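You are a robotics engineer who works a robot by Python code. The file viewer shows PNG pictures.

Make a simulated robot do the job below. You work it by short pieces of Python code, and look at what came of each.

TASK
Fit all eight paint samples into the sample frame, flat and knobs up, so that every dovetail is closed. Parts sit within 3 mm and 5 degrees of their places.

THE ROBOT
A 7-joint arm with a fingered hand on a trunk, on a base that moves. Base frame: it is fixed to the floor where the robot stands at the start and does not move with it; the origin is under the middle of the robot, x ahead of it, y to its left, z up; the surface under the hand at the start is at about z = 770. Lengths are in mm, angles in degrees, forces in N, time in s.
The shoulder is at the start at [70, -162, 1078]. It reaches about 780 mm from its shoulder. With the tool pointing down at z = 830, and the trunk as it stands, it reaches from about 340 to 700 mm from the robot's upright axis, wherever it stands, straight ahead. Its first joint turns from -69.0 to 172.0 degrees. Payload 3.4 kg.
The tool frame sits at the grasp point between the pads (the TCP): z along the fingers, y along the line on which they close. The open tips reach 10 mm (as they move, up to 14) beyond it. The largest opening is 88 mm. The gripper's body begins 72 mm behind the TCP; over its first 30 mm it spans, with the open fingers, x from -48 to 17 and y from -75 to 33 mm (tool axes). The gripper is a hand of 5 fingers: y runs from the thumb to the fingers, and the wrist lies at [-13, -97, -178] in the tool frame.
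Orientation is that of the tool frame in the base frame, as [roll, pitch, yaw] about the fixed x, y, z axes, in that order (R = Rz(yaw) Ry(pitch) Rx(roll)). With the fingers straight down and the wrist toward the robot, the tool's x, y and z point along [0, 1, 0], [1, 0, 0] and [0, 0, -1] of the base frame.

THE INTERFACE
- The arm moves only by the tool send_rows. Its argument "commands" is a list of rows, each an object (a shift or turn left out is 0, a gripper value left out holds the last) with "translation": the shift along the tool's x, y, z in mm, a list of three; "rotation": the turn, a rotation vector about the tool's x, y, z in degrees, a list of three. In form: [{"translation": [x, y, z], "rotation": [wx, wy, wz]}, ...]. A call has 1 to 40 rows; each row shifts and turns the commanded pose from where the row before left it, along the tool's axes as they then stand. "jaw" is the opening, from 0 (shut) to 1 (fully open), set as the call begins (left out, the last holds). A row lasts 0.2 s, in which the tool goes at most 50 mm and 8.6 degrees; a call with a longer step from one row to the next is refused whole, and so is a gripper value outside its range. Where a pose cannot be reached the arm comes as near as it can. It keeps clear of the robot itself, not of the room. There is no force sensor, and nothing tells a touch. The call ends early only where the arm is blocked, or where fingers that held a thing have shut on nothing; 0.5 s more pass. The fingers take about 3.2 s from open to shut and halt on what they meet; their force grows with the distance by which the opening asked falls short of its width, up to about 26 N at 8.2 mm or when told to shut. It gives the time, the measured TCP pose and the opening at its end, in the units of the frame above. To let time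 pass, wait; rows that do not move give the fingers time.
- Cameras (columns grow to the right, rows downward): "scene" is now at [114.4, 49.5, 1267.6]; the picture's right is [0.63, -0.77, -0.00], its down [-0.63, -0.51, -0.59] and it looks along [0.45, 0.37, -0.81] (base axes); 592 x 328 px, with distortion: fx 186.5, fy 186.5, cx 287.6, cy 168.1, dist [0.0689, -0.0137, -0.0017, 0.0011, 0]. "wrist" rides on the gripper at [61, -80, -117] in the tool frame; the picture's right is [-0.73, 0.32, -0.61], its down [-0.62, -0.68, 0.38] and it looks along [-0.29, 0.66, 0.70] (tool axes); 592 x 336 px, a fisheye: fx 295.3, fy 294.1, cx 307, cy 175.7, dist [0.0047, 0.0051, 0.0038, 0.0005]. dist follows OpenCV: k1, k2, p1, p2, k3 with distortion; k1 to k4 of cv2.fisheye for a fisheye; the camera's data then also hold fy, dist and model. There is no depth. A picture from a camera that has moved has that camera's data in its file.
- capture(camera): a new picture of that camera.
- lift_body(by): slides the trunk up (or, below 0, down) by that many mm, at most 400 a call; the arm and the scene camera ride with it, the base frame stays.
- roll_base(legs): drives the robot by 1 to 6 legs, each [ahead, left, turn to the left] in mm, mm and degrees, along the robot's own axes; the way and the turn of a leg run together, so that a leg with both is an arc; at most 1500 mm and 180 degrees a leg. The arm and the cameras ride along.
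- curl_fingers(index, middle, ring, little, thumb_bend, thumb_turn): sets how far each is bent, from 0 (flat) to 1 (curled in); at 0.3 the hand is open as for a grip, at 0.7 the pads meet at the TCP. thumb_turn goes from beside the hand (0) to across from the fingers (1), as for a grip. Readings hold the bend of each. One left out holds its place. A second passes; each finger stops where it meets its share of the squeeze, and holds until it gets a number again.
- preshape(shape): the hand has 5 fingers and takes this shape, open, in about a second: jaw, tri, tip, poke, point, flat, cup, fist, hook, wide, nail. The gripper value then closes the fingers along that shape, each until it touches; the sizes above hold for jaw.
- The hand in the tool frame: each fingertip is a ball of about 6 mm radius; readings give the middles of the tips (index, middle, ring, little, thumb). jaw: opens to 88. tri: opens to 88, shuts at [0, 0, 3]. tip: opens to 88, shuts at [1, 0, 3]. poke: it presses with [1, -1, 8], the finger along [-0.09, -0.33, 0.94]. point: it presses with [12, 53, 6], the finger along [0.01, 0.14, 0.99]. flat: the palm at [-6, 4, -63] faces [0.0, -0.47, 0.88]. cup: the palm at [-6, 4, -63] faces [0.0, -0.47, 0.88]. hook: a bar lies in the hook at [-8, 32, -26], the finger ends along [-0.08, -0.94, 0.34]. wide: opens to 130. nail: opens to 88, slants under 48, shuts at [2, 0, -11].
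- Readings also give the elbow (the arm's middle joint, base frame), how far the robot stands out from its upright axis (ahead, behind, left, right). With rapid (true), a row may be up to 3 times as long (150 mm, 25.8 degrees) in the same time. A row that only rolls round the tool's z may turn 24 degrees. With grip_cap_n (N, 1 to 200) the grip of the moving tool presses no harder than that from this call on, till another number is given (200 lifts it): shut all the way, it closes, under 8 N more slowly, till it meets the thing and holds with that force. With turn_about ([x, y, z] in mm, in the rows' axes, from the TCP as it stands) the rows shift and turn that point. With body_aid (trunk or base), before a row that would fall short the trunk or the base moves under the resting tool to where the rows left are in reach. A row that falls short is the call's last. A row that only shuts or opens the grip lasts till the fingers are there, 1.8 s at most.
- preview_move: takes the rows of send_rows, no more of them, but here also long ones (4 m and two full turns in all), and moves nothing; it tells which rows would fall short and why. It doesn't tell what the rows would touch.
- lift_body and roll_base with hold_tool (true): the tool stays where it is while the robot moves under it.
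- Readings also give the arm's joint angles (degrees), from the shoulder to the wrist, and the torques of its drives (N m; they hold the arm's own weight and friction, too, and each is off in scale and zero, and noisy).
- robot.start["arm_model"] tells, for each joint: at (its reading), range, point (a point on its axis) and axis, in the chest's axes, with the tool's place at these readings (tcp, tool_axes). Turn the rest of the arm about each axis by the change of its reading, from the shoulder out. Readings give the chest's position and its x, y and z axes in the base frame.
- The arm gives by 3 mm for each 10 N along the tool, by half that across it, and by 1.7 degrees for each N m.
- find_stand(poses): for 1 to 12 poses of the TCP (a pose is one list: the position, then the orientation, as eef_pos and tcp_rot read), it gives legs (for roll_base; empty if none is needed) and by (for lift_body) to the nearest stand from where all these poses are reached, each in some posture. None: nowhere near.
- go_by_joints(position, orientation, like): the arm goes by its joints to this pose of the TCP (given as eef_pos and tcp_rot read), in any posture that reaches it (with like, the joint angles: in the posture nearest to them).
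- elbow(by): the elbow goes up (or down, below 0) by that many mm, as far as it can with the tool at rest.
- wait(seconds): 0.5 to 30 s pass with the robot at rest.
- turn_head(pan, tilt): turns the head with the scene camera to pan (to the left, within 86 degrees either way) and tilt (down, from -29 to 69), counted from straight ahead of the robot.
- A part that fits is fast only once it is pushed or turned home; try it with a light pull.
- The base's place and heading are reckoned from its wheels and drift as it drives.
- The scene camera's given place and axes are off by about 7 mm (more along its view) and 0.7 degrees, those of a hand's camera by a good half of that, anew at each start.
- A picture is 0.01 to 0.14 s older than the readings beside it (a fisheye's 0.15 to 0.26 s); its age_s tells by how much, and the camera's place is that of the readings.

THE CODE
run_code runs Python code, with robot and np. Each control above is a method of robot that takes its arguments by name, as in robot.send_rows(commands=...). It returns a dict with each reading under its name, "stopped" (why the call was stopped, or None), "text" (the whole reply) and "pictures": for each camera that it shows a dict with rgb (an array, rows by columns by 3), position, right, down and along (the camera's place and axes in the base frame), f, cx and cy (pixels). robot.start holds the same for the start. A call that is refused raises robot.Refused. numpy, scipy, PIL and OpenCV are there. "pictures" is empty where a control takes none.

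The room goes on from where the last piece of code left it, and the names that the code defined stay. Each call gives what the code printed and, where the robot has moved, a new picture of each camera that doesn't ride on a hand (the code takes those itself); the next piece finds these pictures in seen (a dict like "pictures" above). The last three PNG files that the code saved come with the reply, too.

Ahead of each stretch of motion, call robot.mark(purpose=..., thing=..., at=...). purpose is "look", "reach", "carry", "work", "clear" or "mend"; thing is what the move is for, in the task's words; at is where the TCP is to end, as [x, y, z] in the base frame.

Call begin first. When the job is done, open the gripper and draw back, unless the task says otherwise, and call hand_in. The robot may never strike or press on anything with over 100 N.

Request:
begin()

```text
The code runs in /workdir/runs/start0.
t: 0.0
eef_pos: [578.5, -255.8, 1023.7]
tcp_rot: [179.9, -0.2, 90.0]
finger_gap: 87.4
shape: jaw
bend: [0.3, 0.3, 0.3, 0.3, 0.3, 0.97]
fingertips: [[5.1, 49.4, 1.9], [-9.1, 50.6, 2.8], [-23.0, 50.3, 0.8], [-37.4, 48.1, -15.6], [0.1, -49.7, 0.5]]
joint angles: [96.3, 53.8, -74.2, 90.7, -107.9, 80.9, -144.2]
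joint torques: [11.68, -1.14, 5.29, -0.72, -0.26, -0.33, -0.04]
elbow: [273.8, -393.4, 1106.1]
trunk travel left (down, up): [-564.0, 376.0]
robot x, y, heading: [-0.6, -1.2, -0.1]
stands out: [643.0, 261.0, 261.0, 467.0]
chest position: [1.0, -1.9, 1077.5]
chest axes: [[1.0, 0.0, -0.0009], [0.0, 1.0, 0.0019], [0.0009, -0.0019, 1.0]]
head pan, tilt: [39.3, 54.2]
at 0 s; pictures: scene
```

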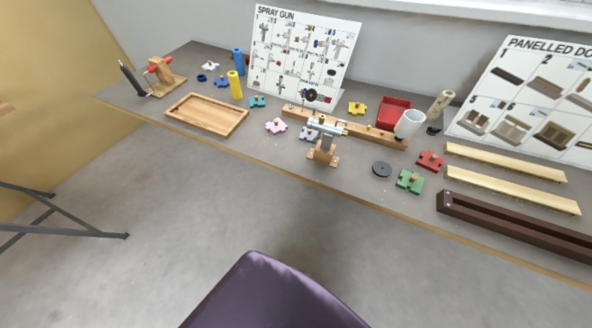

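```python
import numpy as np, cv2
from PIL import Image
s=robot.start
print([k for k in s.keys()])
for k,v in s.items():
    if k not in('pictures','text'): print(k,v)
p=s['pictures']['scene']
print({k:v for k,v in p.items() if k!='rgb'})
def save(p,name,sc=3,box=None):
    im=Image.fromarray(p['rgb'] if isinstance(p,dict) else p)
    if box: im=im.crop(box)
    im=im.resize((int(im.width*sc),int(im.height*sc)),Image.LANCZOS); im.save(name)
save(p,'a.png',3)
r=robot.capture(camera='wrist')
print(r['text'])
w=r['pictures']['wrist']
print({k:v for k,v in w.items() if k!='rgb'})
save(w,'b.png',2)
```

```text
['stopped', 'text', 't', 'eef_pos', 'tcp_rot', 'finger_gap', 'shape', 'bend', 'fingertips', 'joint angles', 'joint torques', 'elbow', 'trunk travel left (down, up)', 'robot x, y, heading', 'stands out', 'chest position', 'chest axes', 'head pan, tilt', 'pictures', 'arm_model']
stopped None
t 0.0
eef_pos [578.5, -255.8, 1023.7]
tcp_rot [179.9, -0.2, 90.0]
finger_gap 87.4
shape jaw
bend [0.3, 0.3, 0.3, 0.3, 0.3, 0.97]
fingertips [[5.1, 49.4, 1.9], [-9.1, 50.6, 2.8], [-23.0, 50.3, 0.8], [-37.4, 48.1, -15.6], [0.1, -49.7, 0.5]]
joint angles [96.3, 53.8, -74.2, 90.7, -107.9, 80.9, -144.2]
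joint torques [11.68, -1.14, 5.29, -0.72, -0.26, -0.33, -0.04]
elbow [273.8, -393.4, 1106.1]
trunk travel left (down, up) [-564.0, 376.0]
robot x, y, heading [-0.6, -1.2, -0.1]
stands out [643.0, 261.0, 261.0, 467.0]
chest position [1.0, -1.9, 1077.5]
chest axes [[1.0, 0.0, -0.0009], [0.0, 1.0, 0.0019], [0.0009, -0.0019, 1.0]]
head pan, tilt [39.3, 54.2]
arm_model {'at': [96.32, 53.8, -74.23, 90.67, -107.93, 80.88, -144.2], 'range': [[-66.0, 170.0], [-23.0, 147.0], [-147.0, 147.0], [2.0, 144.0], [-164.0, 164.0], [-81.0, 81.0], [-172.0, 172.0]], 'point': [[69.1, -93.0, 0.2], [69.1, -159.6, 0.4], [123.5, -234.4, 6.6], [271.6, -392.6, 31.2], [349.9, -367.1, 62.8], [480.4, -264.4, 125.7], [513.5, -264.5, 81.9]], 'axis': [[0.0, -1.0, 0.0019], [0.1109, -0.0019, -0.9938], [0.587, -0.8068, 0.067], [-0.3247, -0.1588, 0.9324], [0.7347, 0.5785, 0.3543], [-0.4668, 0.8101, -0.3548], [0.6026, -0.0023, -0.7981]], 'slides': [False, False, False, False, False, False, False], 'tcp': [577.4, -252.3, -52.0], 'tool_axes': [[0.0001, 1.0, -0.0028], [1.0, -0.0001, 0.001], [0.001, -0.0028, -1.0]]}
{'position': array([ 114.4,   49.5, 1267.6]), 'right': array([ 0.634 , -0.7733, -0.002 ]), 'down': array([-0.6276, -0.513 , -0.5856]), 'along': array([ 0.4518,  0.3726, -0.8106]), 'f': 186.5, 'cx': 287.6, 'cy': 168.1, 'fy': 186.5, 'dist': array([ 0.0689, -0.0137, -0.0017,  0.0011,  0.    ]), 'model': 'radial', 'age_s': 0.023}
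taken
{'position': array([ 499.4, -196.6, 1139.3]), 'right': array([ 0.3222, -0.7272,  0.6061]), 'down': array([-0.6826, -0.622 , -0.3834]), 'along': array([ 0.6558, -0.2903, -0.6968]), 'f': 295.3, 'cx': 307.0, 'cy': 175.7, 'fy': 294.1, 'dist': array([0.0047, 0.0051, 0.0038, 0.0005]), 'model': 'fisheye', 'age_s': 0.206}
at 0 s; pictures: a.png, b.png
```

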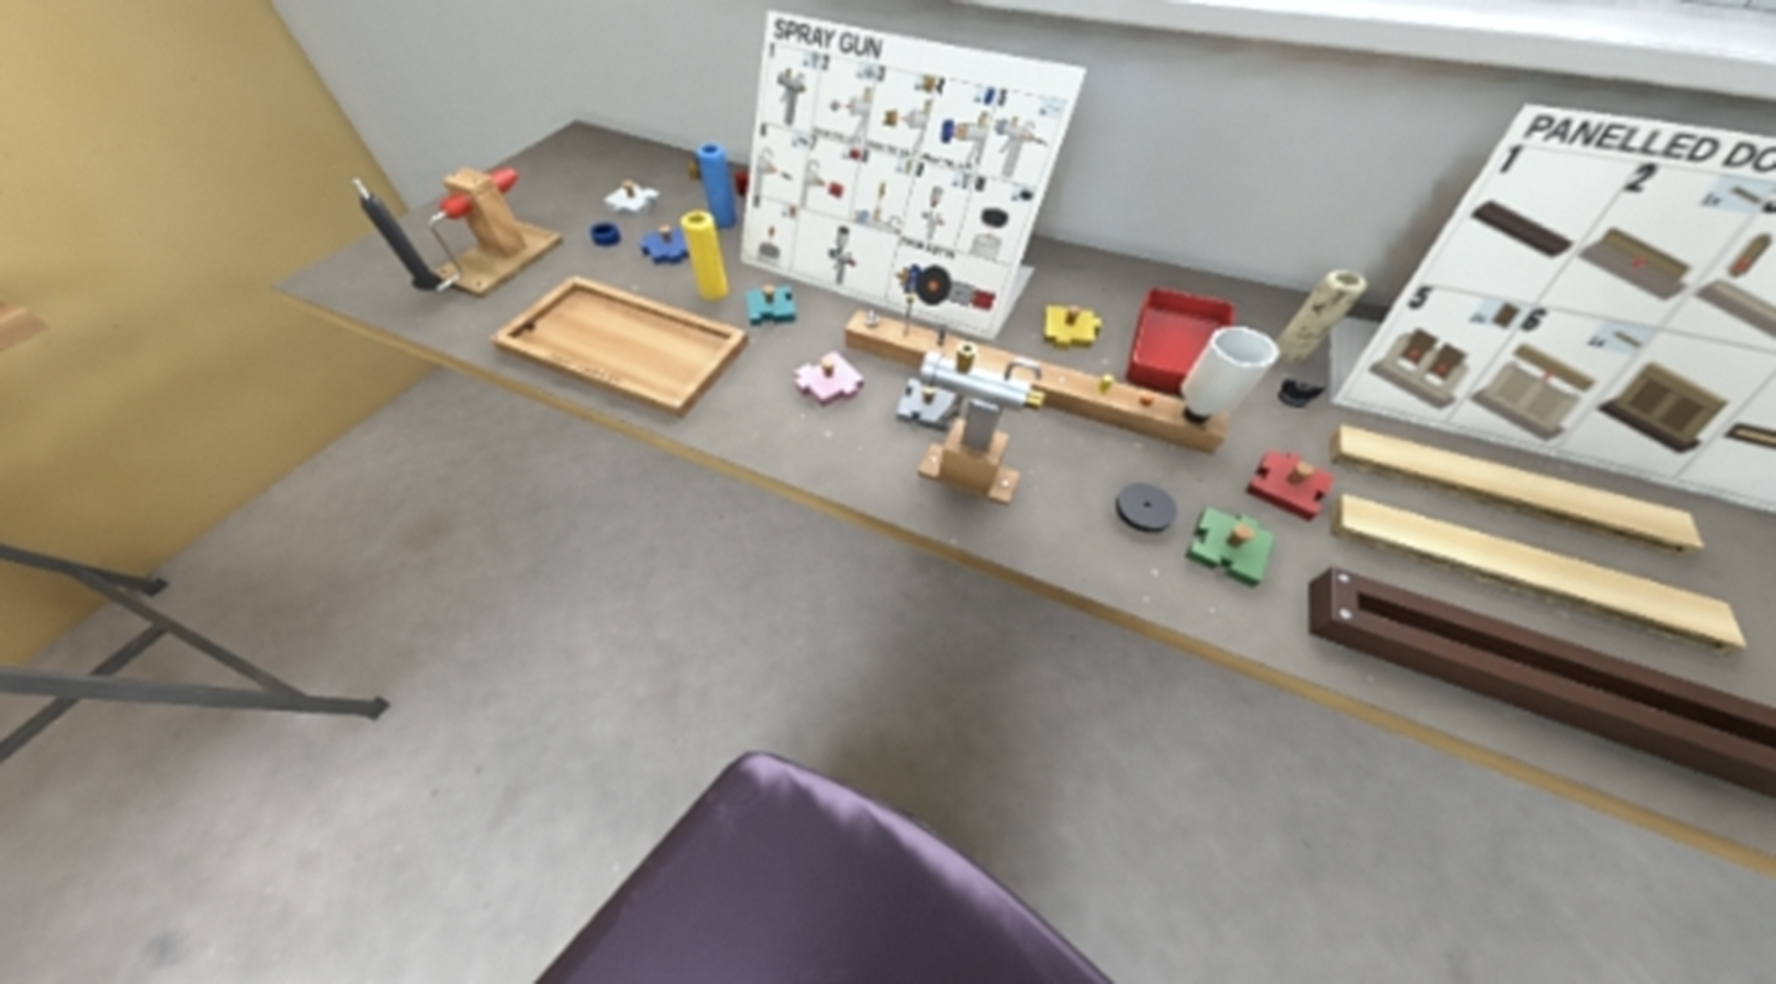

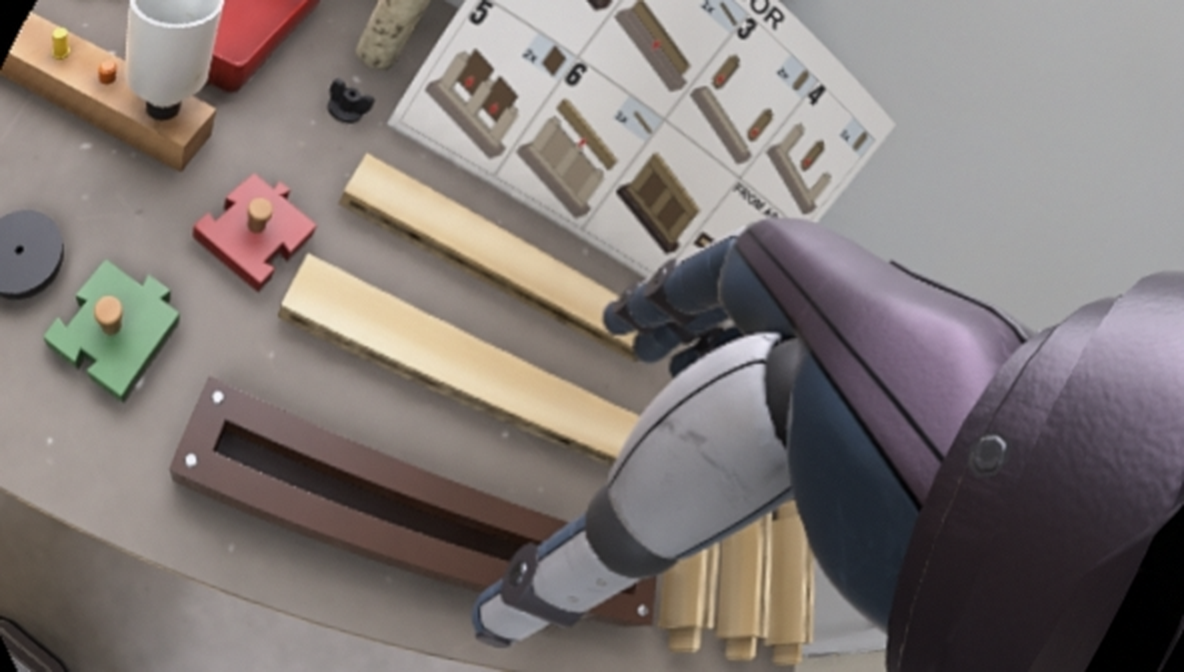

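```python
from scipy.spatial.transform import Rotation as Rot
def camR(p): return np.array([p['right'],p['down'],p['along']])
def proj(p,P):
    P=np.asarray(P,float); sh=P.shape[:-1]
    X=(P.reshape(-1,3)-p['position'])@camR(p).T
    z=np.maximum(X[:,2],1e-3); x=X[:,0]/z; y=X[:,1]/z; d=p['dist']
    if p['model']=='fisheye':
        r=np.hypot(X[:,0],X[:,1])+1e-12; th=np.arctan2(r,X[:,2])
        td=th*(1+d[0]*th**2+d[1]*th**4+d[2]*th**6+d[3]*th**8)
        xd=td*X[:,0]/r; yd=td*X[:,1]/r
    else:
        r2=x*x+y*y; r2c=np.minimum(r2,4.5); k=1+d[0]*r2c+d[1]*r2c**2+d[4]*r2c**3
        xd=x*k+2*d[2]*x*y+d[3]*(r2+2*x*x); yd=y*k+d[2]*(r2+2*y*y)+2*d[3]*x*y
    return np.stack([p['f']*xd+p['cx'],p['fy']*yd+p['cy']],-1).reshape(sh+(2,))
def ray(p,uv):
    uv=np.asarray(uv,float).reshape(-1,1,2)
    K=np.array([[p['f'],0,p['cx']],[0,p['fy'],p['cy']],[0,0,1]])
    if p['model']=='fisheye': n=cv2.fisheye.undistortPoints(uv,K,np.array(p['dist'],float))
    else: n=cv2.undistortPointsIter(uv,K,np.array(p['dist'],float),None,None,(cv2.TERM_CRITERIA_COUNT,60,0))
    n=n.reshape(-1,2); v=np.c_[n,np.ones(len(n))]@camR(p)
    return v/np.linalg.norm(v,axis=1,keepdims=True)
def back(p,uv,z):
    v=ray(p,uv); t=(z-p['position'][2])/v[:,2]
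    return np.squeeze(p['position']+v*t[:,None])
def ortho(p,x0,x1,y0,y1,z,s=1.0,grid=50,name=None):
    # picture: up = +x, left = +y
    xs=x1-(np.arange(int((x1-x0)*s))+.5)/s; ys=y1-(np.arange(int((y1-y0)*s))+.5)/s
    Y,X=np.meshgrid(ys,xs); uv=proj(p,np.stack([X,Y,np.full_like(X,z)],-1)).astype(np.float32)
    im=cv2.remap(p['rgb'],uv[...,0],uv[...,1],cv2.INTER_CUBIC)
    if grid:
        im=im.copy()
        for x in range(int(np.ceil(x0/grid)*grid),int(x1)+1,grid):
            r=int((x1-x)*s); cv2.line(im,(0,r),(12,r),(255,0,0),1); cv2.putText(im,str(x),(14,r+4),0,.45,(255,0,0),1)
            for y in range(int(np.ceil(y0/grid)*grid),int(y1)+1,grid):
                cv2.circle(im,(int((y1-y)*s),r),1,(255,0,0),-1)
        for y in range(int(np.ceil(y0/grid)*grid),int(y1)+1,grid):
            c=int((y1-y)*s); cv2.line(im,(c,0),(c,12),(255,0,0),1); cv2.putText(im,str(y),(c-14,26),0,.45,(255,0,0),1)
    if name: Image.fromarray(im).save(name)
    return im
p0=p; w0=w
try:
    print(back(p0,[[410,182],[430,162],[276,126],[206,113]],780))
except Exception as e:
    print(e)
ortho(p0,300,1000,-300,1300,775,1.1,100,'a.png')
ortho(w0,400,800,-300,200,780,2.5,50,'b.png');
```

```text
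[[576.80959901 -41.01400794 780.        ]
 [690.57378941 -62.00295756 780.        ]
 [511.93240812 434.31340062 780.        ]
 [389.40374968 700.18303991 780.        ]]
at 0 s; pictures: a.png, b.png
```

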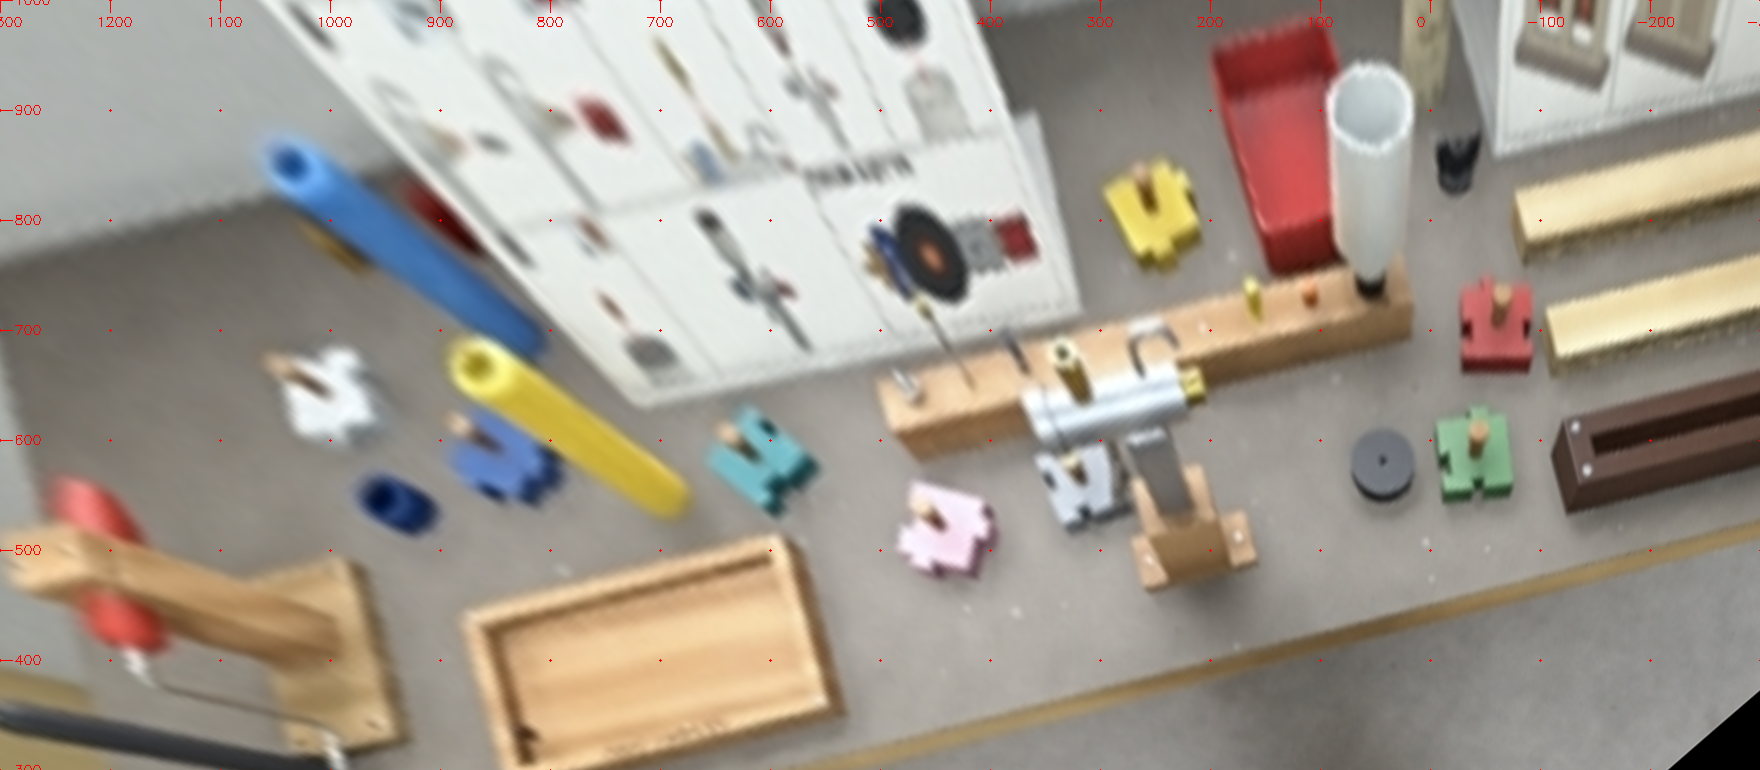

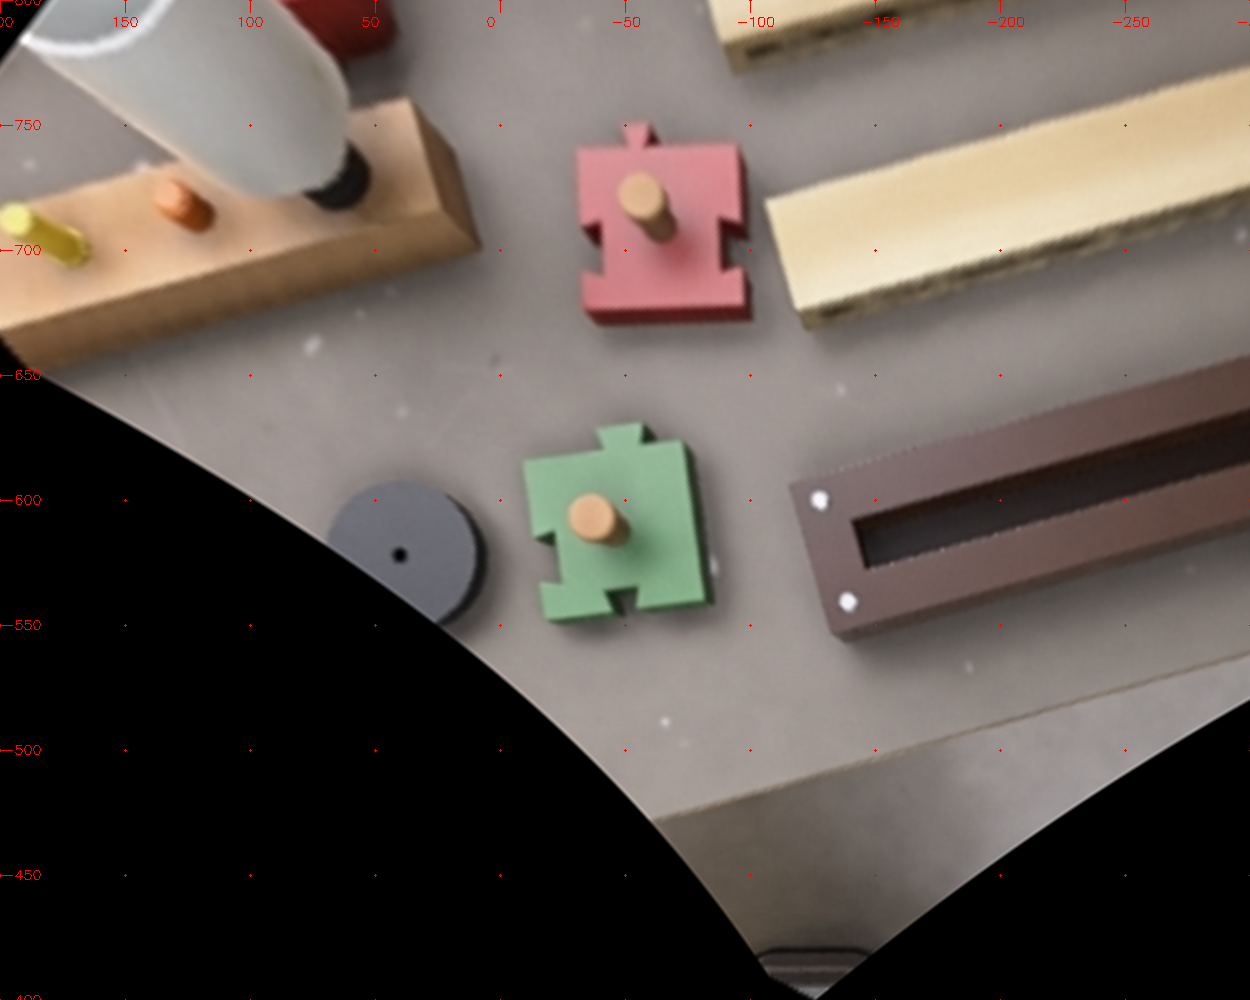

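```python
save(p0,'a.png',10,(150,50,300,145))
save(p0,'b.png',10,(255,90,385,150))
save(w0,'c.png',6,(0,70,180,215))
print(s['text'])
```

```text
t: 0.0
eef_pos: [578.5, -255.8, 1023.7]
tcp_rot: [179.9, -0.2, 90.0]
finger_gap: 87.4
shape: jaw
bend: [0.3, 0.3, 0.3, 0.3, 0.3, 0.97]
fingertips: [[5.1, 49.4, 1.9], [-9.1, 50.6, 2.8], [-23.0, 50.3, 0.8], [-37.4, 48.1, -15.6], [0.1, -49.7, 0.5]]
joint angles: [96.3, 53.8, -74.2, 90.7, -107.9, 80.9, -144.2]
joint torques: [11.68, -1.14, 5.29, -0.72, -0.26, -0.33, -0.04]
elbow: [273.8, -393.4, 1106.1]
trunk travel left (down, up): [-564.0, 376.0]
robot x, y, heading: [-0.6, -1.2, -0.1]
stands out: [643.0, 261.0, 261.0, 467.0]
chest position: [1.0, -1.9, 1077.5]
chest axes: [[1.0, 0.0, -0.0009], [0.0, 1.0, 0.0019], [0.0009, -0.0019, 1.0]]
head pan, tilt: [39.3, 54.2]
at 0 s; pictures: a.png, b.png, c.png
```

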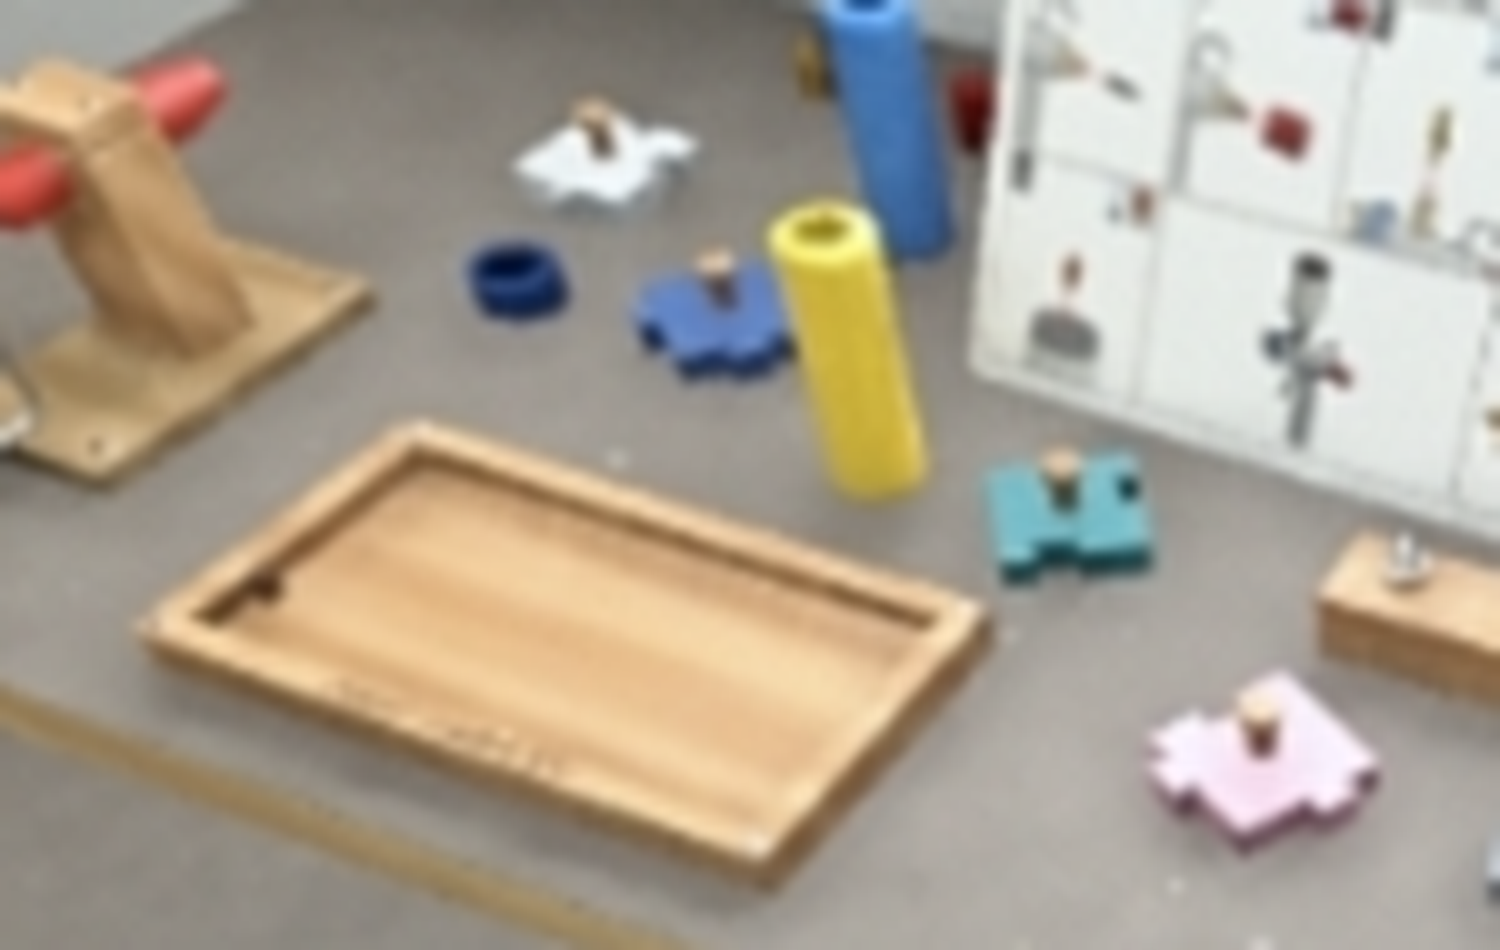

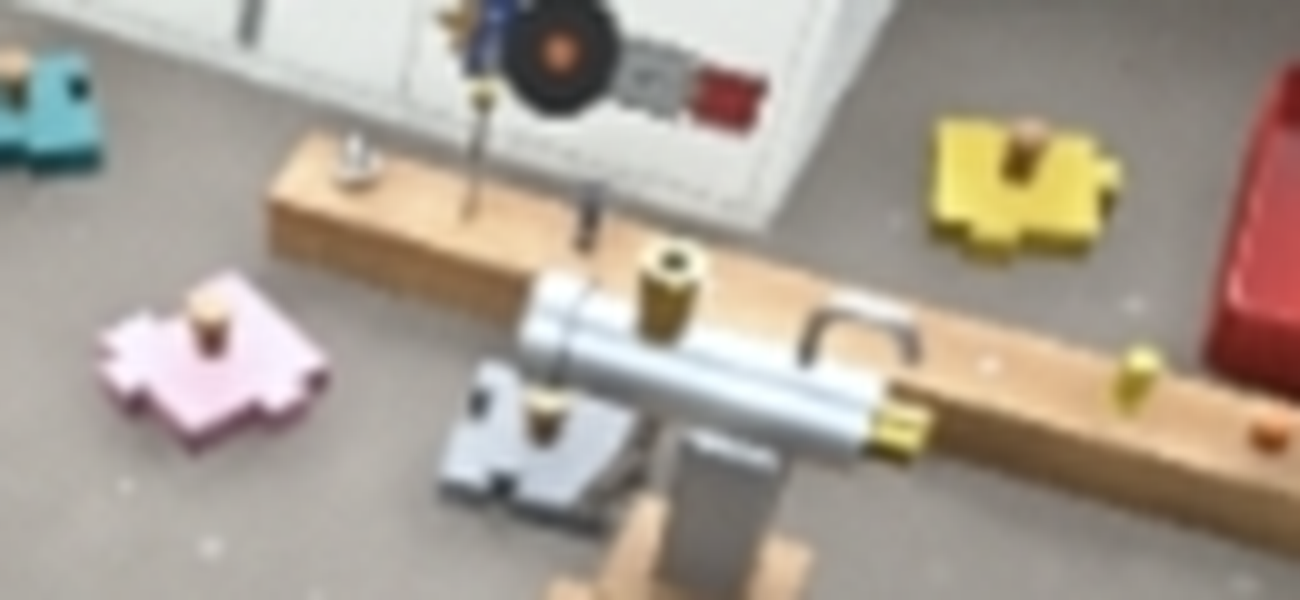

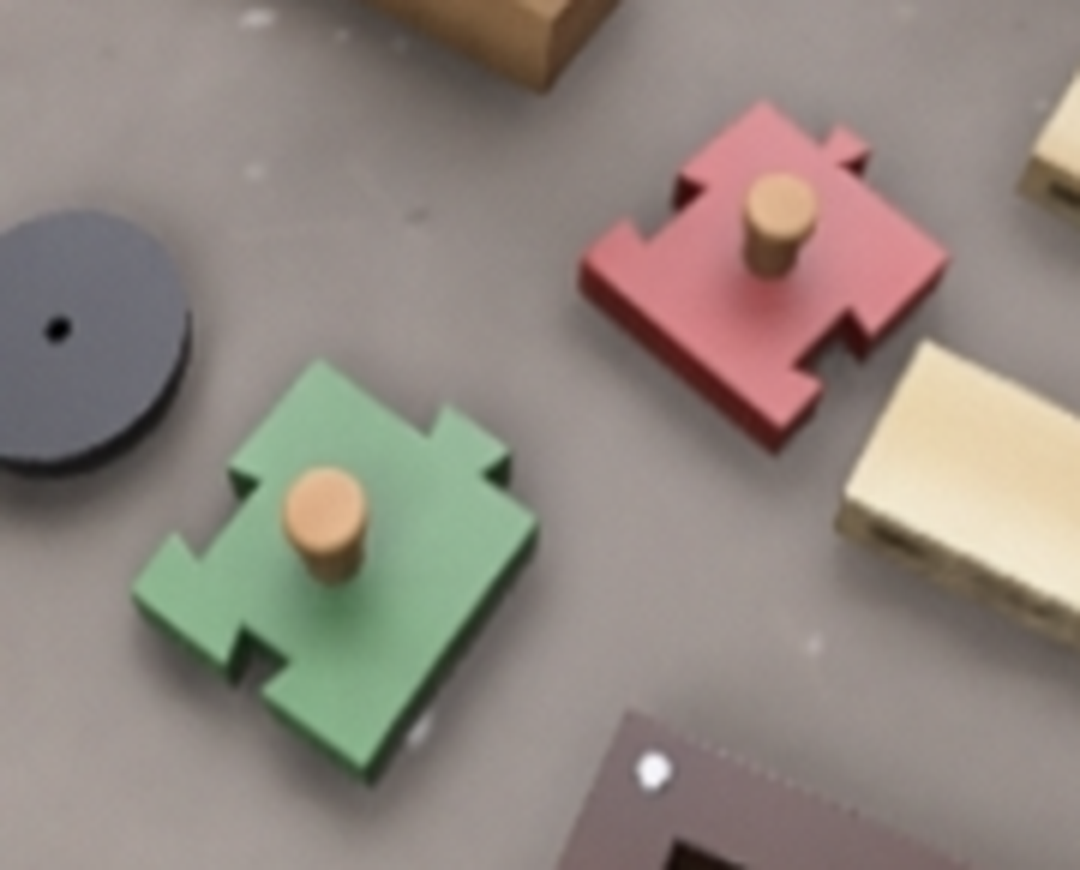

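```python
am=s['arm_model']; Q0=np.array(am['at']); QR=np.array(am['range']); AP=np.array(am['point']); AX=np.array(am['axis']); AX/=np.linalg.norm(AX,axis=1,keepdims=True)
T0=np.array(am['tcp']); R0=np.array(am['tool_axes']).T
def rodr(a,t):
    K=np.array([[0,-a[2],a[1]],[a[2],0,-a[0]],[-a[1],a[0],0]]); return np.eye(3)+np.sin(t)*K+(1-np.cos(t))*K@K
def fk(q,full=False):
    R=np.eye(3); t=np.zeros(3); ps=[]; ax=[]
    for i in range(7):
        ps.append(R@AP[i]+t); ax.append(R@AX[i])
        Ri=rodr(AX[i],np.radians(q[i]-Q0[i])); t=t+R@(AP[i]-Ri@AP[i]); R=R@Ri
    if full: return R@T0+t,R@R0,np.array(ps),np.array(ax)
    return R@T0+t,R@R0
def Rdown(yaw): return Rot.from_euler('xyz',[180,0,yaw],degrees=True).as_matrix()
def ik(P,R,q,it=60,marg=3):
    q=np.array(q,float); lo=QR[:,0]+marg; hi=QR[:,1]-marg; mid=(lo+hi)/2; half=(hi-lo)/2
    for k in range(it):
        t,Rr,ps,ax=fk(q,True)
        e=np.r_[(P-t)/300,Rot.from_matrix(R@Rr.T).as_rotvec()]
        J=np.r_[np.cross(ax,t-ps).T/300,ax.T]
        if np.linalg.norm(e)<1e-3 and k>4: return q,True
        wv=np.ones(7)
        for _ in range(2):
            Jw=J*wv; Ji=Jw.T@np.linalg.inv(Jw@Jw.T+1e-3*np.eye(6))
            g=-((q-mid)/half)**5*0.1*(k<it-25)
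            dq=wv*(Ji@e+(np.eye(7)-Ji@Jw)@g)
            bad=((q<=lo+1e-6)&(dq<0))|((q>=hi-1e-6)&(dq>0))
            if not bad.any(): break
            wv[bad]=0
        m=np.abs(dq).max()
        if m>.3: dq*=.3/m
        q=np.clip(q+np.degrees(dq),lo,hi)
    return q,np.linalg.norm(e)<4e-3
print(fk(np.zeros(7),True))
import time
t0=time.time()
for lift in (0,120,240):
  for x in (400,480,560):
    for y in (-300,-150,0):
        P=np.array([x,y,800-1077.5-lift])
        q,ok=ik(P,Rdown(90),Q0,200)
        rng=[]
        for sg in (-1,1):
            qq=q.copy(); a=90
            while abs(a-90)<250:
                q2,o=ik(P,Rdown(a+sg*10),qq)
                if not o: break
                qq=q2; a+=sg*10
            rng.append((a,np.round(qq).astype(int).tolist()))
        print(lift,x,y,ok,np.round(q),rng)
print(time.time()-t0)
```

```text
(array([  40.14397803, -148.38080179, -769.93309047]), array([[ 7.98523676e-05,  7.99081343e-01, -6.01225890e-01],
       [ 1.00000228e+00, -1.15584413e-03, -1.39959111e-03],
       [-1.81170523e-03, -6.01222655e-01, -7.99083419e-01]]), array([[ 6.91000000e+01, -9.30000000e+01,  2.00000000e-01],
       [ 6.91730134e+01, -1.59600155e+02,  3.18453725e-01],
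       [ 6.92361616e+01, -1.59790476e+02, -9.23789022e+01],
       [ 9.79489681e+01, -1.60164975e+02, -3.08576600e+02],
       [ 6.95299340e+01, -1.60309674e+02, -3.92075328e+02],
       [ 6.97074529e+01, -1.60593659e+02, -5.69653023e+02],
       [ 6.97110045e+01, -1.60701059e+02, -6.24553373e+02]]), array([[ 0.00000000e+00, -9.99998195e-01,  1.89999657e-03],
       [-9.99999658e-01, -1.33517577e-05, -8.27057530e-04],
       [ 7.80459113e-04, -1.85240363e-03, -9.99997980e-01],
       [-3.84394922e-05, -9.99998268e-01,  1.86063417e-03],
       [ 8.14065063e-04, -1.78709468e-03, -9.99998072e-01],
       [-1.24652837e-05, -9.99998366e-01,  1.80783487e-03],
       [ 6.87949541e-04, -1.81681236e-03, -9.99998113e-01]]))
0 400 -300 True [  66.   87.  -89.  130. -140.   50. -119.] [(50, [108, 71, -136, 133, -143, 78, -64]), (110, [64, 89, -87, 124, -119, 37, -154])]
0 400 -150 True [  76.   60. -100.  140. -150.   78.  -91.] [(-160, [95, 55, -117, 104, -53, 54, 99]), (140, [83, 69, -105, 128, -117, 39, -162])]
0 400 0 True [ 103.   15. -128.  130. -137.   77.  -50.] [(-160, [99, 30, -123, 105, -51, 37, 115]), (170, [113, 23, -144, 117, -106, 5, -160])]
0 480 -300 True [  69.   75.  -86.  113. -131.   51. -127.] [(10, [111, 41, -142, 104, -108, 78, -35]), (110, [72, 76, -89, 107, -110, 40, -162])]
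0 480 -150 True [  73.   54.  -91.  122. -142.   72. -103.] [(-10, [110, 11, -144, 92, -75, 78, -15]), (130, [82, 60, -101, 113, -115, 40, -157])]
0 480 0 True [  91.   23. -112.  114. -137.   75.  -76.] [(0, [109, -14, -144, 77, -62, 78, -20]), (150, [98, 31, -122, 105, -107, 26, -155])]
0 560 -300 True [  72.   63.  -85.   93. -123.   49. -138.] [(0, [103, 29, -138, 74, -95, 78, -46]), (100, [74, 63, -88, 90, -113, 44, -154])]
0 560 -150 True [  75.   46.  -90.  101. -136.   64. -113.] [(10, [104, 11, -139, 77, -89, 78, -38]), (120, [82, 49, -99, 95, -112, 41, -154])]
0 560 0 True [  79.   22.  -94.   94. -138.   73.  -99.] [(20, [102, -12, -140, 62, -78, 78, -43]), (140, [88, 28, -107, 86, -100, 35, -165])]
120 400 -300 True [  27.   76.  -67.  115. -161.   41. -110.] [(80, [2, 67, -35, 117, -161, 54, -115]), (120, [44, 78, -84, 106, -121, 19, -169])]
120 400 -150 False [  51.   56.  -90.  123. -161.   69.  -97.] [(90, [51, 56, -90, 123, -161, 69, -97]), (90, [51, 56, -90, 123, -161, 69, -97])]
120 400 0 True [  80.   15. -130.  116. -156.   77.  -53.] [(-160, [76, 28, -115, 91, -64, 37, 111]), (100, [81, 18, -131, 117, -160, 71, -61])]
120 480 -300 True [  54.   66.  -89.  100. -149.   37. -116.] [(-40, [87, 26, -141, 63, -77, 78, -16]), (110, [64, 67, -101, 94, -124, 21, -151])]
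120 480 -150 True [  57.   49.  -92.  108. -159.   60.  -99.] [(-30, [88, 7, -143, 66, -71, 78, -8]), (140, [82, 48, -125, 96, -112, 13, -168])]
120 480 0 True [  62.   23. -100.  100. -158.   74.  -87.] [(0, [87, -15, -144, 61, -76, 78, -18]), (150, [81, 26, -124, 92, -124, 18, -149])]
120 560 -300 True [  60.   55.  -88.   79. -133.   34. -132.] [(-20, [78, 17, -134, 37, -86, 78, -44]), (100, [65, 55, -96, 76, -118, 26, -151])]
120 560 -150 True [  61.   40.  -91.   88. -149.   52. -110.] [(-10, [82, 0, -143, 42, -78, 78, -36]), (120, [72, 42, -107, 81, -121, 25, -150])]
120 560 0 True [  65.   18.  -97.   80. -151.   62.  -98.] [(20, [78, -14, -134, 40, -96, 78, -46]), (140, [79, 19, -121, 72, -98, 18, -167])]
240 400 -300 True [  -3.   48.  -29.   91. -161.   34. -142.] [(90, [-3, 48, -29, 91, -161, 34, -142]), (160, [68, 48, -144, 63, -158, -34, -142])]
240 400 -150 False [ -10.   21.  -11.   97. -161.   47. -169.] [(90, [-10, 21, -11, 97, -161, 47, -169]), (90, [-10, 21, -11, 97, -161, 47, -169])]
240 400 0 False [  70.    3. -144.   92. -161.   64.  -41.] [(-20, [64, -17, -144, 43, -76, 78, -4]), (90, [70, 3, -144, 92, -161, 64, -41])]
240 480 -300 True [  36.   52.  -79.   75. -161.   25. -114.] [(90, [36, 52, -79, 75, -161, 25, -114]), (160, [59, 32, -143, 26, -159, -54, -127])]
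240 480 -150 False [  60.   38. -113.   82. -161.   41.  -86.] [(90, [60, 38, -113, 82, -161, 41, -86]), (90, [60, 38, -113, 82, -161, 41, -86])]
240 480 0 True [  64.    9. -128.   76. -160.   53.  -63.] [(10, [55, -18, -124, 23, -113, 78, -38]), (90, [64, 9, -128, 76, -160, 53, -63])]
240 560 -300 True [  51.   39.  -96.   49. -130.   14. -134.] [(20, [54, 20, -96, 32, -139, 58, -68]), (120, [58, 26, -143, 21, -149, -32, -98])]
240 560 -150 True [  49.   28.  -90.   61. -158.   35. -108.] [(20, [56, 1, -107, 25, -131, 66, -59]), (150, [59, 13, -144, 17, -161, -42, -104])]
240 560 0 True [  52.    7.  -98.   50. -159.   43.  -98.] [(50, [54, -15, -116, 17, -133, 55, -73]), (130, [68, 2, -144, 44, -138, -1, -104])]
1.533646821975708
at 0 s; pictures: none, as the robot has not moved
```

```python
from scipy.optimize import least_squares
from scipy.ndimage import map_coordinates, gaussian_filter1d
from scipy.interpolate import CubicSpline, PchipInterpolator
from scipy.spatial.transform import Slerp
import copy
def Rz(a): return Rot.from_euler('z',a,degrees=True).as_matrix()
def RT(r): return Rot.from_euler('xyz',r['tcp_rot'],degrees=True).as_matrix()
# piece model: side k has outward normal at 90k deg; feature=(sign, offset (ccw), neck, head, depth)
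def outline(m):
    h=m['h']; pts=[]
    for k in range(4):
        R=Rz(90*k)[:2,:2]; L=[(h,-h)]
        f=m['f'][k]
        if f is not None:
            sg,o,n,w,d=f
            L+=[(h,o-n/2),(h+sg*d,o-w/2),(h+sg*d,o+w/2),(h,o+n/2)]
        pts+=[R@np.array(x) for x in L]
    return np.array(pts)
def samp_idx(V,step=2.0,end=1.8):
    I=[];U=[]
    for i in range(len(V)):
        L=np.linalg.norm(V[(i+1)%len(V)]-V[i]); n=max(2,int((L-2*end)/step)+1)
        for u in np.linspace(end/L,1-end/L,n): I.append(i);U.append(u)
    return np.array(I),np.array(U)
def samp_pts(V,I,U):
    A=V[I];B=V[(I+1)%len(V)]; T=(B-A)/np.linalg.norm(B-A,axis=1,keepdims=True)
    P=A+(B-A)*U[:,None]; z=np.zeros((len(P),1))
    return np.c_[P,z],np.c_[T,z],np.c_[T[:,1],-T[:,0],z]
def edge_meas(p,P,T,N,rad=3.0,mode='any',prior=None):
    uv=proj(p,P); t=proj(p,P+.5*T)-uv; t/=np.linalg.norm(t,axis=1,keepdims=True)
    n=np.c_[t[:,1],-t[:,0]]; n*=np.sign(((proj(p,P+.5*N)-uv)*n).sum(1))[:,None]
    ds=np.arange(-rad-2,rad+2.01,.2)
    im=p['rgb'].astype(np.float32); prof=0
    for a in (-.8,0,.8):
        g=(uv[:,None]+ds[None,:,None]*n[:,None]+a*t[:,None]).astype(np.float32)
        prof=prof+np.stack([map_coordinates(im[...,c],[g[...,1],g[...,0]],order=1,mode='nearest') for c in range(3)],-1)/3
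    d=gaussian_filter1d(prof,2.5,axis=1,order=1)/.2
    g=np.linalg.norm(d,axis=2)
    if mode=='dark': g=g*(d.sum(2)<0)
    if mode=='bright': g=g*(d.sum(2)>0)
    pk=(g>=np.roll(g,1,1))&(g>=np.roll(g,-1,1))&(np.abs(ds)<=rad)[None]
    sc=g*pk*np.exp(-.5*(ds/(prior or rad*.8))**2)[None]
    j=np.clip(sc.argmax(1),1,len(ds)-2); r=np.arange(len(P))
    a,b,c=g[r,j-1],g[r,j],g[r,j+1]; off=np.clip(.5*(a-c)/(a-2*b+c-1e-9),-1,1)
    m=uv+(ds[j]+.2*off)[:,None]*n
    H,W=im.shape[:2]
    ok=(sc.max(1)>0)&(uv[:,0]>4)&(uv[:,0]<W-5)&(uv[:,1]>4)&(uv[:,1]<H-5)
    return m,n,b*ok
def overlay(p,curves,name=None,sc=5,box=None,pts=None,pad=15):
    uvs=[]
    for C in curves:
        C=np.asarray(C); D=np.concatenate([np.linspace(C[i],C[(i+1)%len(C)],12) for i in range(len(C))]); uvs.append(proj(p,D))
    H,W=p['rgb'].shape[:2]
    if box is None:
        a=np.concatenate(uvs); box=(max(0,int(a[:,0].min()-pad)),max(0,int(a[:,1].min()-pad)),min(W,int(a[:,0].max()+pad)),min(H,int(a[:,1].max()+pad)))
    im=cv2.resize(p['rgb'][box[1]:box[3],box[0]:box[2]],None,fx=sc,fy=sc,interpolation=cv2.INTER_CUBIC)
    cols=[(255,0,0),(0,0,255),(255,0,255),(0,160,0),(0,200,200)]
    for i,u in enumerate(uvs): cv2.polylines(im,[np.round(((u-box[:2]+.5)*sc-.5)*16).astype(np.int32)],False,cols[i%5],1,cv2.LINE_AA,4)
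    if pts is not None:
        for u in pts: cv2.circle(im,tuple(np.round((u-box[:2]+.5)*sc-.5).astype(int).tolist()),2,(255,255,0),-1)
    if name: Image.fromarray(im).save(name)
    return im
def world_outline(m,pose,dz=0):
    V=outline(m); return np.c_[V,np.full(len(V),dz)]@Rz(pose[3]).T+np.array(pose[:3])
def fit_piece(p,m,pose,shape=True,rads=(4,3,2,1.5,1.5),mask=None,thr=8):
    m=copy.deepcopy(m); pose=list(pose); ks=[k for k in range(4) if m['f'][k] is not None]
    def unpack(x):
        mm=copy.deepcopy(m)
        if shape:
            mm['h']=x[3]
            for i,k in enumerate(ks): mm['f'][k]=(m['f'][k][0],)+tuple(x[4+4*i:8+4*i])
        return mm,[x[0],x[1],pose[2],x[2]]
    x=np.array([pose[0],pose[1],pose[3]]+([m['h']]+[v for k in ks for v in m['f'][k][1:]] if shape else []),float); x0=x.copy()
    for it,rad in enumerate(rads):
        mm,ps=unpack(x); I,U=samp_idx(outline(mm),1.5); P,T,N=samp_pts(outline(mm),I,U); R=Rz(ps[3])
        me,n,g=edge_meas(p,P@R.T+ps[:3],T@R.T,N@R.T,rad); ok=g>thr
        if mask is not None: ok&=~mask[np.clip(me[:,1].round().astype(int),0,mask.shape[0]-1),np.clip(me[:,0].round().astype(int),0,mask.shape[1]-1)]
        def res(x):
            mm,ps=unpack(x); P,_,_=samp_pts(outline(mm),I[ok],U[ok])
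            return np.r_[((proj(p,P@Rz(ps[3]).T+ps[:3])-me[ok])*n[ok]).sum(1),(x-x0)[3:]*.05]
        o=least_squares(res,x,loss='cauchy',f_scale=max(.3,rad/4)); x=o.x
    mm,ps=unpack(x)
    return mm,ps,np.median(np.abs(o.fun)),me[ok]
def show_m(m): return 'h %.2f '%m['h']+' | '.join('-' if f is None else ('T' if f[0]>0 else 'S')+' o%.1f n%.1f w%.1f d%.1f'%tuple(f[1:]) for f in m['f'])
M={};PO={}
M['green']={'h':32,'f':[None,(1,-9,15,19,9),(-1,8,19,23,8),(-1,1,10,14,9)]}; PO['green']=[588,-46,782,-83]
M['red']={'h':32,'f':[None,(-1,-7,17,22,9),(1,8,8,11,9),(-1,7,19,23,9)]}; PO['red']=[709,-64,782,182]
ims=[]
for k in ('green','red'):
    M[k],PO[k],e,pts=fit_piece(w0,M[k],PO[k]); print(k,show_m(M[k]),np.round(PO[k],1),e)
    overlay(w0,[world_outline(M[k],PO[k])],k+'.png',8,pts=pts)

def path_rows(P0,R0_,wps,vmax=40,wmax=7.5,nmin=3,ease=True):
    Ps=np.array([P0]+[w[0] for w in wps],float); Rs=Rot.from_matrix([R0_]+[w[1] for w in wps])
    d=[max(np.linalg.norm(Ps[i+1]-Ps[i])/vmax,np.degrees((Rs[i].inv()*Rs[i+1]).magnitude())/wmax,1e-3) for i in range(len(wps))]
    d=[max(x,w[2]) if len(w)>2 else x for x,w in zip(d,wps)]
    u=np.r_[0,np.cumsum(d)]; sp=PchipInterpolator(u,Ps); sl=Slerp(u,Rs)
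    n=max(nmin,int(np.ceil(u[-1]))+(2 if ease else 0))
    while True:
        v=np.ones(n)
        if ease and n>=4: v[[0,-1]]=.35; v[[1,-2]]=.75
        uu=np.minimum(np.r_[0,np.cumsum(v)]/v.sum()*u[-1],u[-1])
        P=sp(uu); R=sl(uu); rows=[]
        for i in range(n):
            rows.append({'translation':R[i].inv().apply(P[i+1]-P[i]).tolist(),'rotation':(R[i].inv()*R[i+1]).as_rotvec(degrees=True).tolist()})
        if max(np.linalg.norm(r['translation']) for r in rows)<49.5 and max(np.linalg.norm(r['rotation']) for r in rows)<8.5: return rows
        n+=1
st=s
for yaw in (-42,138):
    rows=path_rows(np.array(s['eef_pos']),RT(s),[([585,-46,800],Rdown(55)),([480,-100,950],Rdown(55)),([430,-100,810],Rdown(yaw))],49,8.4,ease=False)
    print(len(rows),robot.preview_move(commands=rows)['text'])
```

```text
green h 32.01 - | T o-7.8 n14.0 w19.2 d9.0 | S o7.7 n17.4 w21.9 d8.9 | S o-0.1 n9.1 w14.0 d8.7 [587.5 -46.3 782.  -82.3] 0.05167687140212224
red h 31.99 - | S o-7.9 n16.5 w22.7 d8.8 | T o8.4 n5.5 w11.4 d9.4 | S o7.6 n16.7 w22.9 d8.8 [708.  -64.9 782.  182. ] 0.06649433151568274
Traceback (most recent call last):
  File "code5", line 112, in <module>
    print(len(rows),robot.preview_move(commands=rows)['text'])
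                    ~~~~~~~~~~~~~~~~~~^^^^^^^^^^^^^^^
Refused: the rows must be a list of 1 to 40 entries
at 0 s; pictures: green.png, red.png
```

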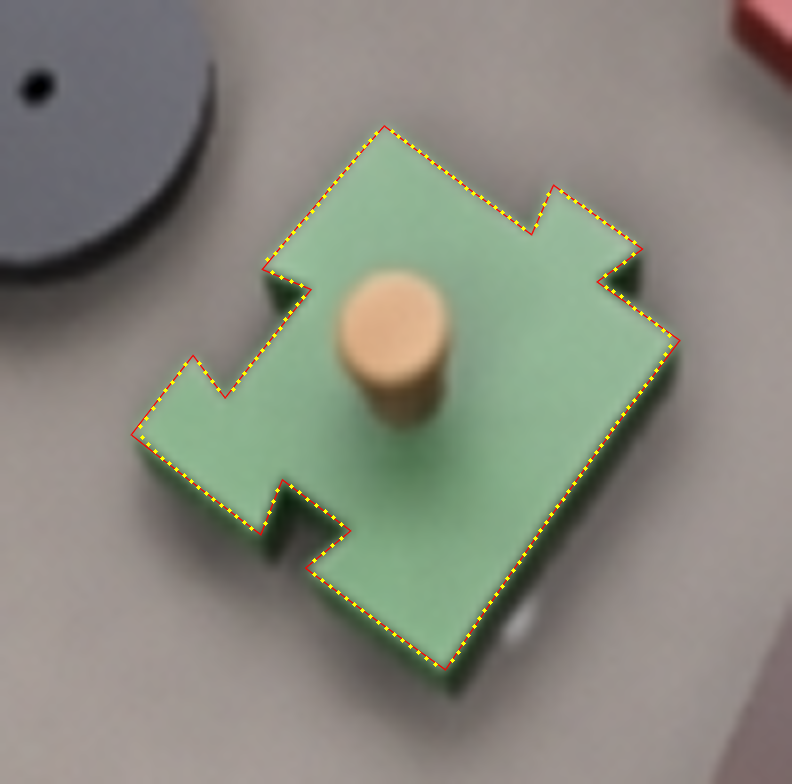

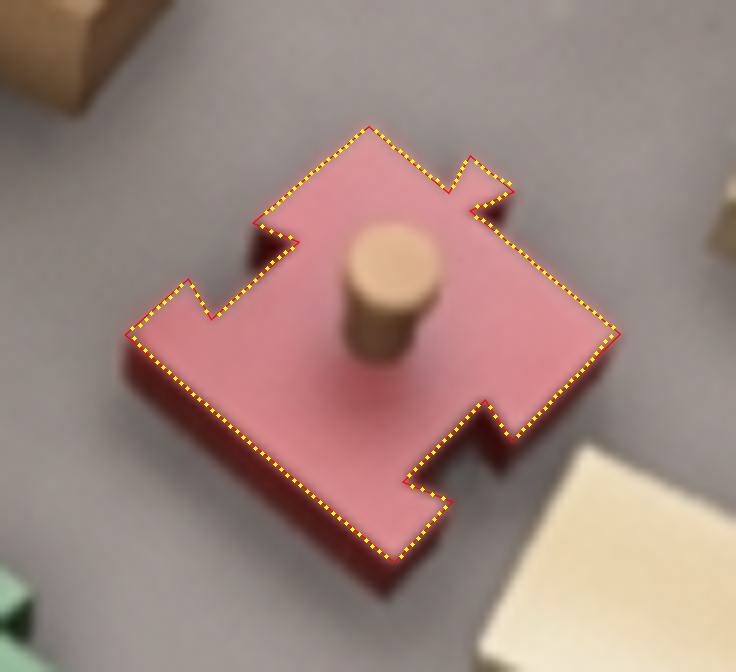

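```python
def long_rows(P0,R0_,wps):
    rows=[];P=np.array(P0,float);R=R0_
    for w in wps:
        rows.append({'translation':(R.T@(np.array(w[0])-P)).tolist(),'rotation':Rot.from_matrix(R.T@w[1]).as_rotvec(degrees=True).tolist()}); P=np.array(w[0],float);R=w[1]
    return rows
for yaw in (-42,138):
    rows=long_rows(np.array(s['eef_pos']),RT(s),[([585,-46,800],Rdown(55)),([480,-100,950],Rdown(55)),([430,-100,810],Rdown(yaw))])
    print(len(rows),robot.preview_move(commands=rows)['text'])
C={'yellow':(798,250),'pink':(512,435),'grey':(555,312),'teal':(578,600),'blue':(580,835),'white':(632,988),'key':(335,815),'green':(585,-40)}
t=[ortho(p0,c[0]-65,c[0]+65,c[1]-65,c[1]+65,782,3,0) for c in C.values()]
Image.fromarray(np.vstack([np.hstack(t[:4]),np.hstack(t[4:])])).save('a.png')
```

```text
3 every row is in reach
fingertips at the last pose, as now bent (base frame): [[400.0, -140.0, 809.0], [389.0, -131.0, 808.0], [379.0, -122.0, 811.0], [371.0, -112.0, 827.0], [463.0, -63.0, 809.0]]
3 every row is in reach
fingertips at the last pose, as now bent (base frame): [[458.0, -60.0, 808.0], [470.0, -69.0, 807.0], [480.0, -78.0, 810.0], [488.0, -89.0, 826.0], [396.0, -137.0, 810.0]]
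at 0 s; pictures: scene, a.png
```

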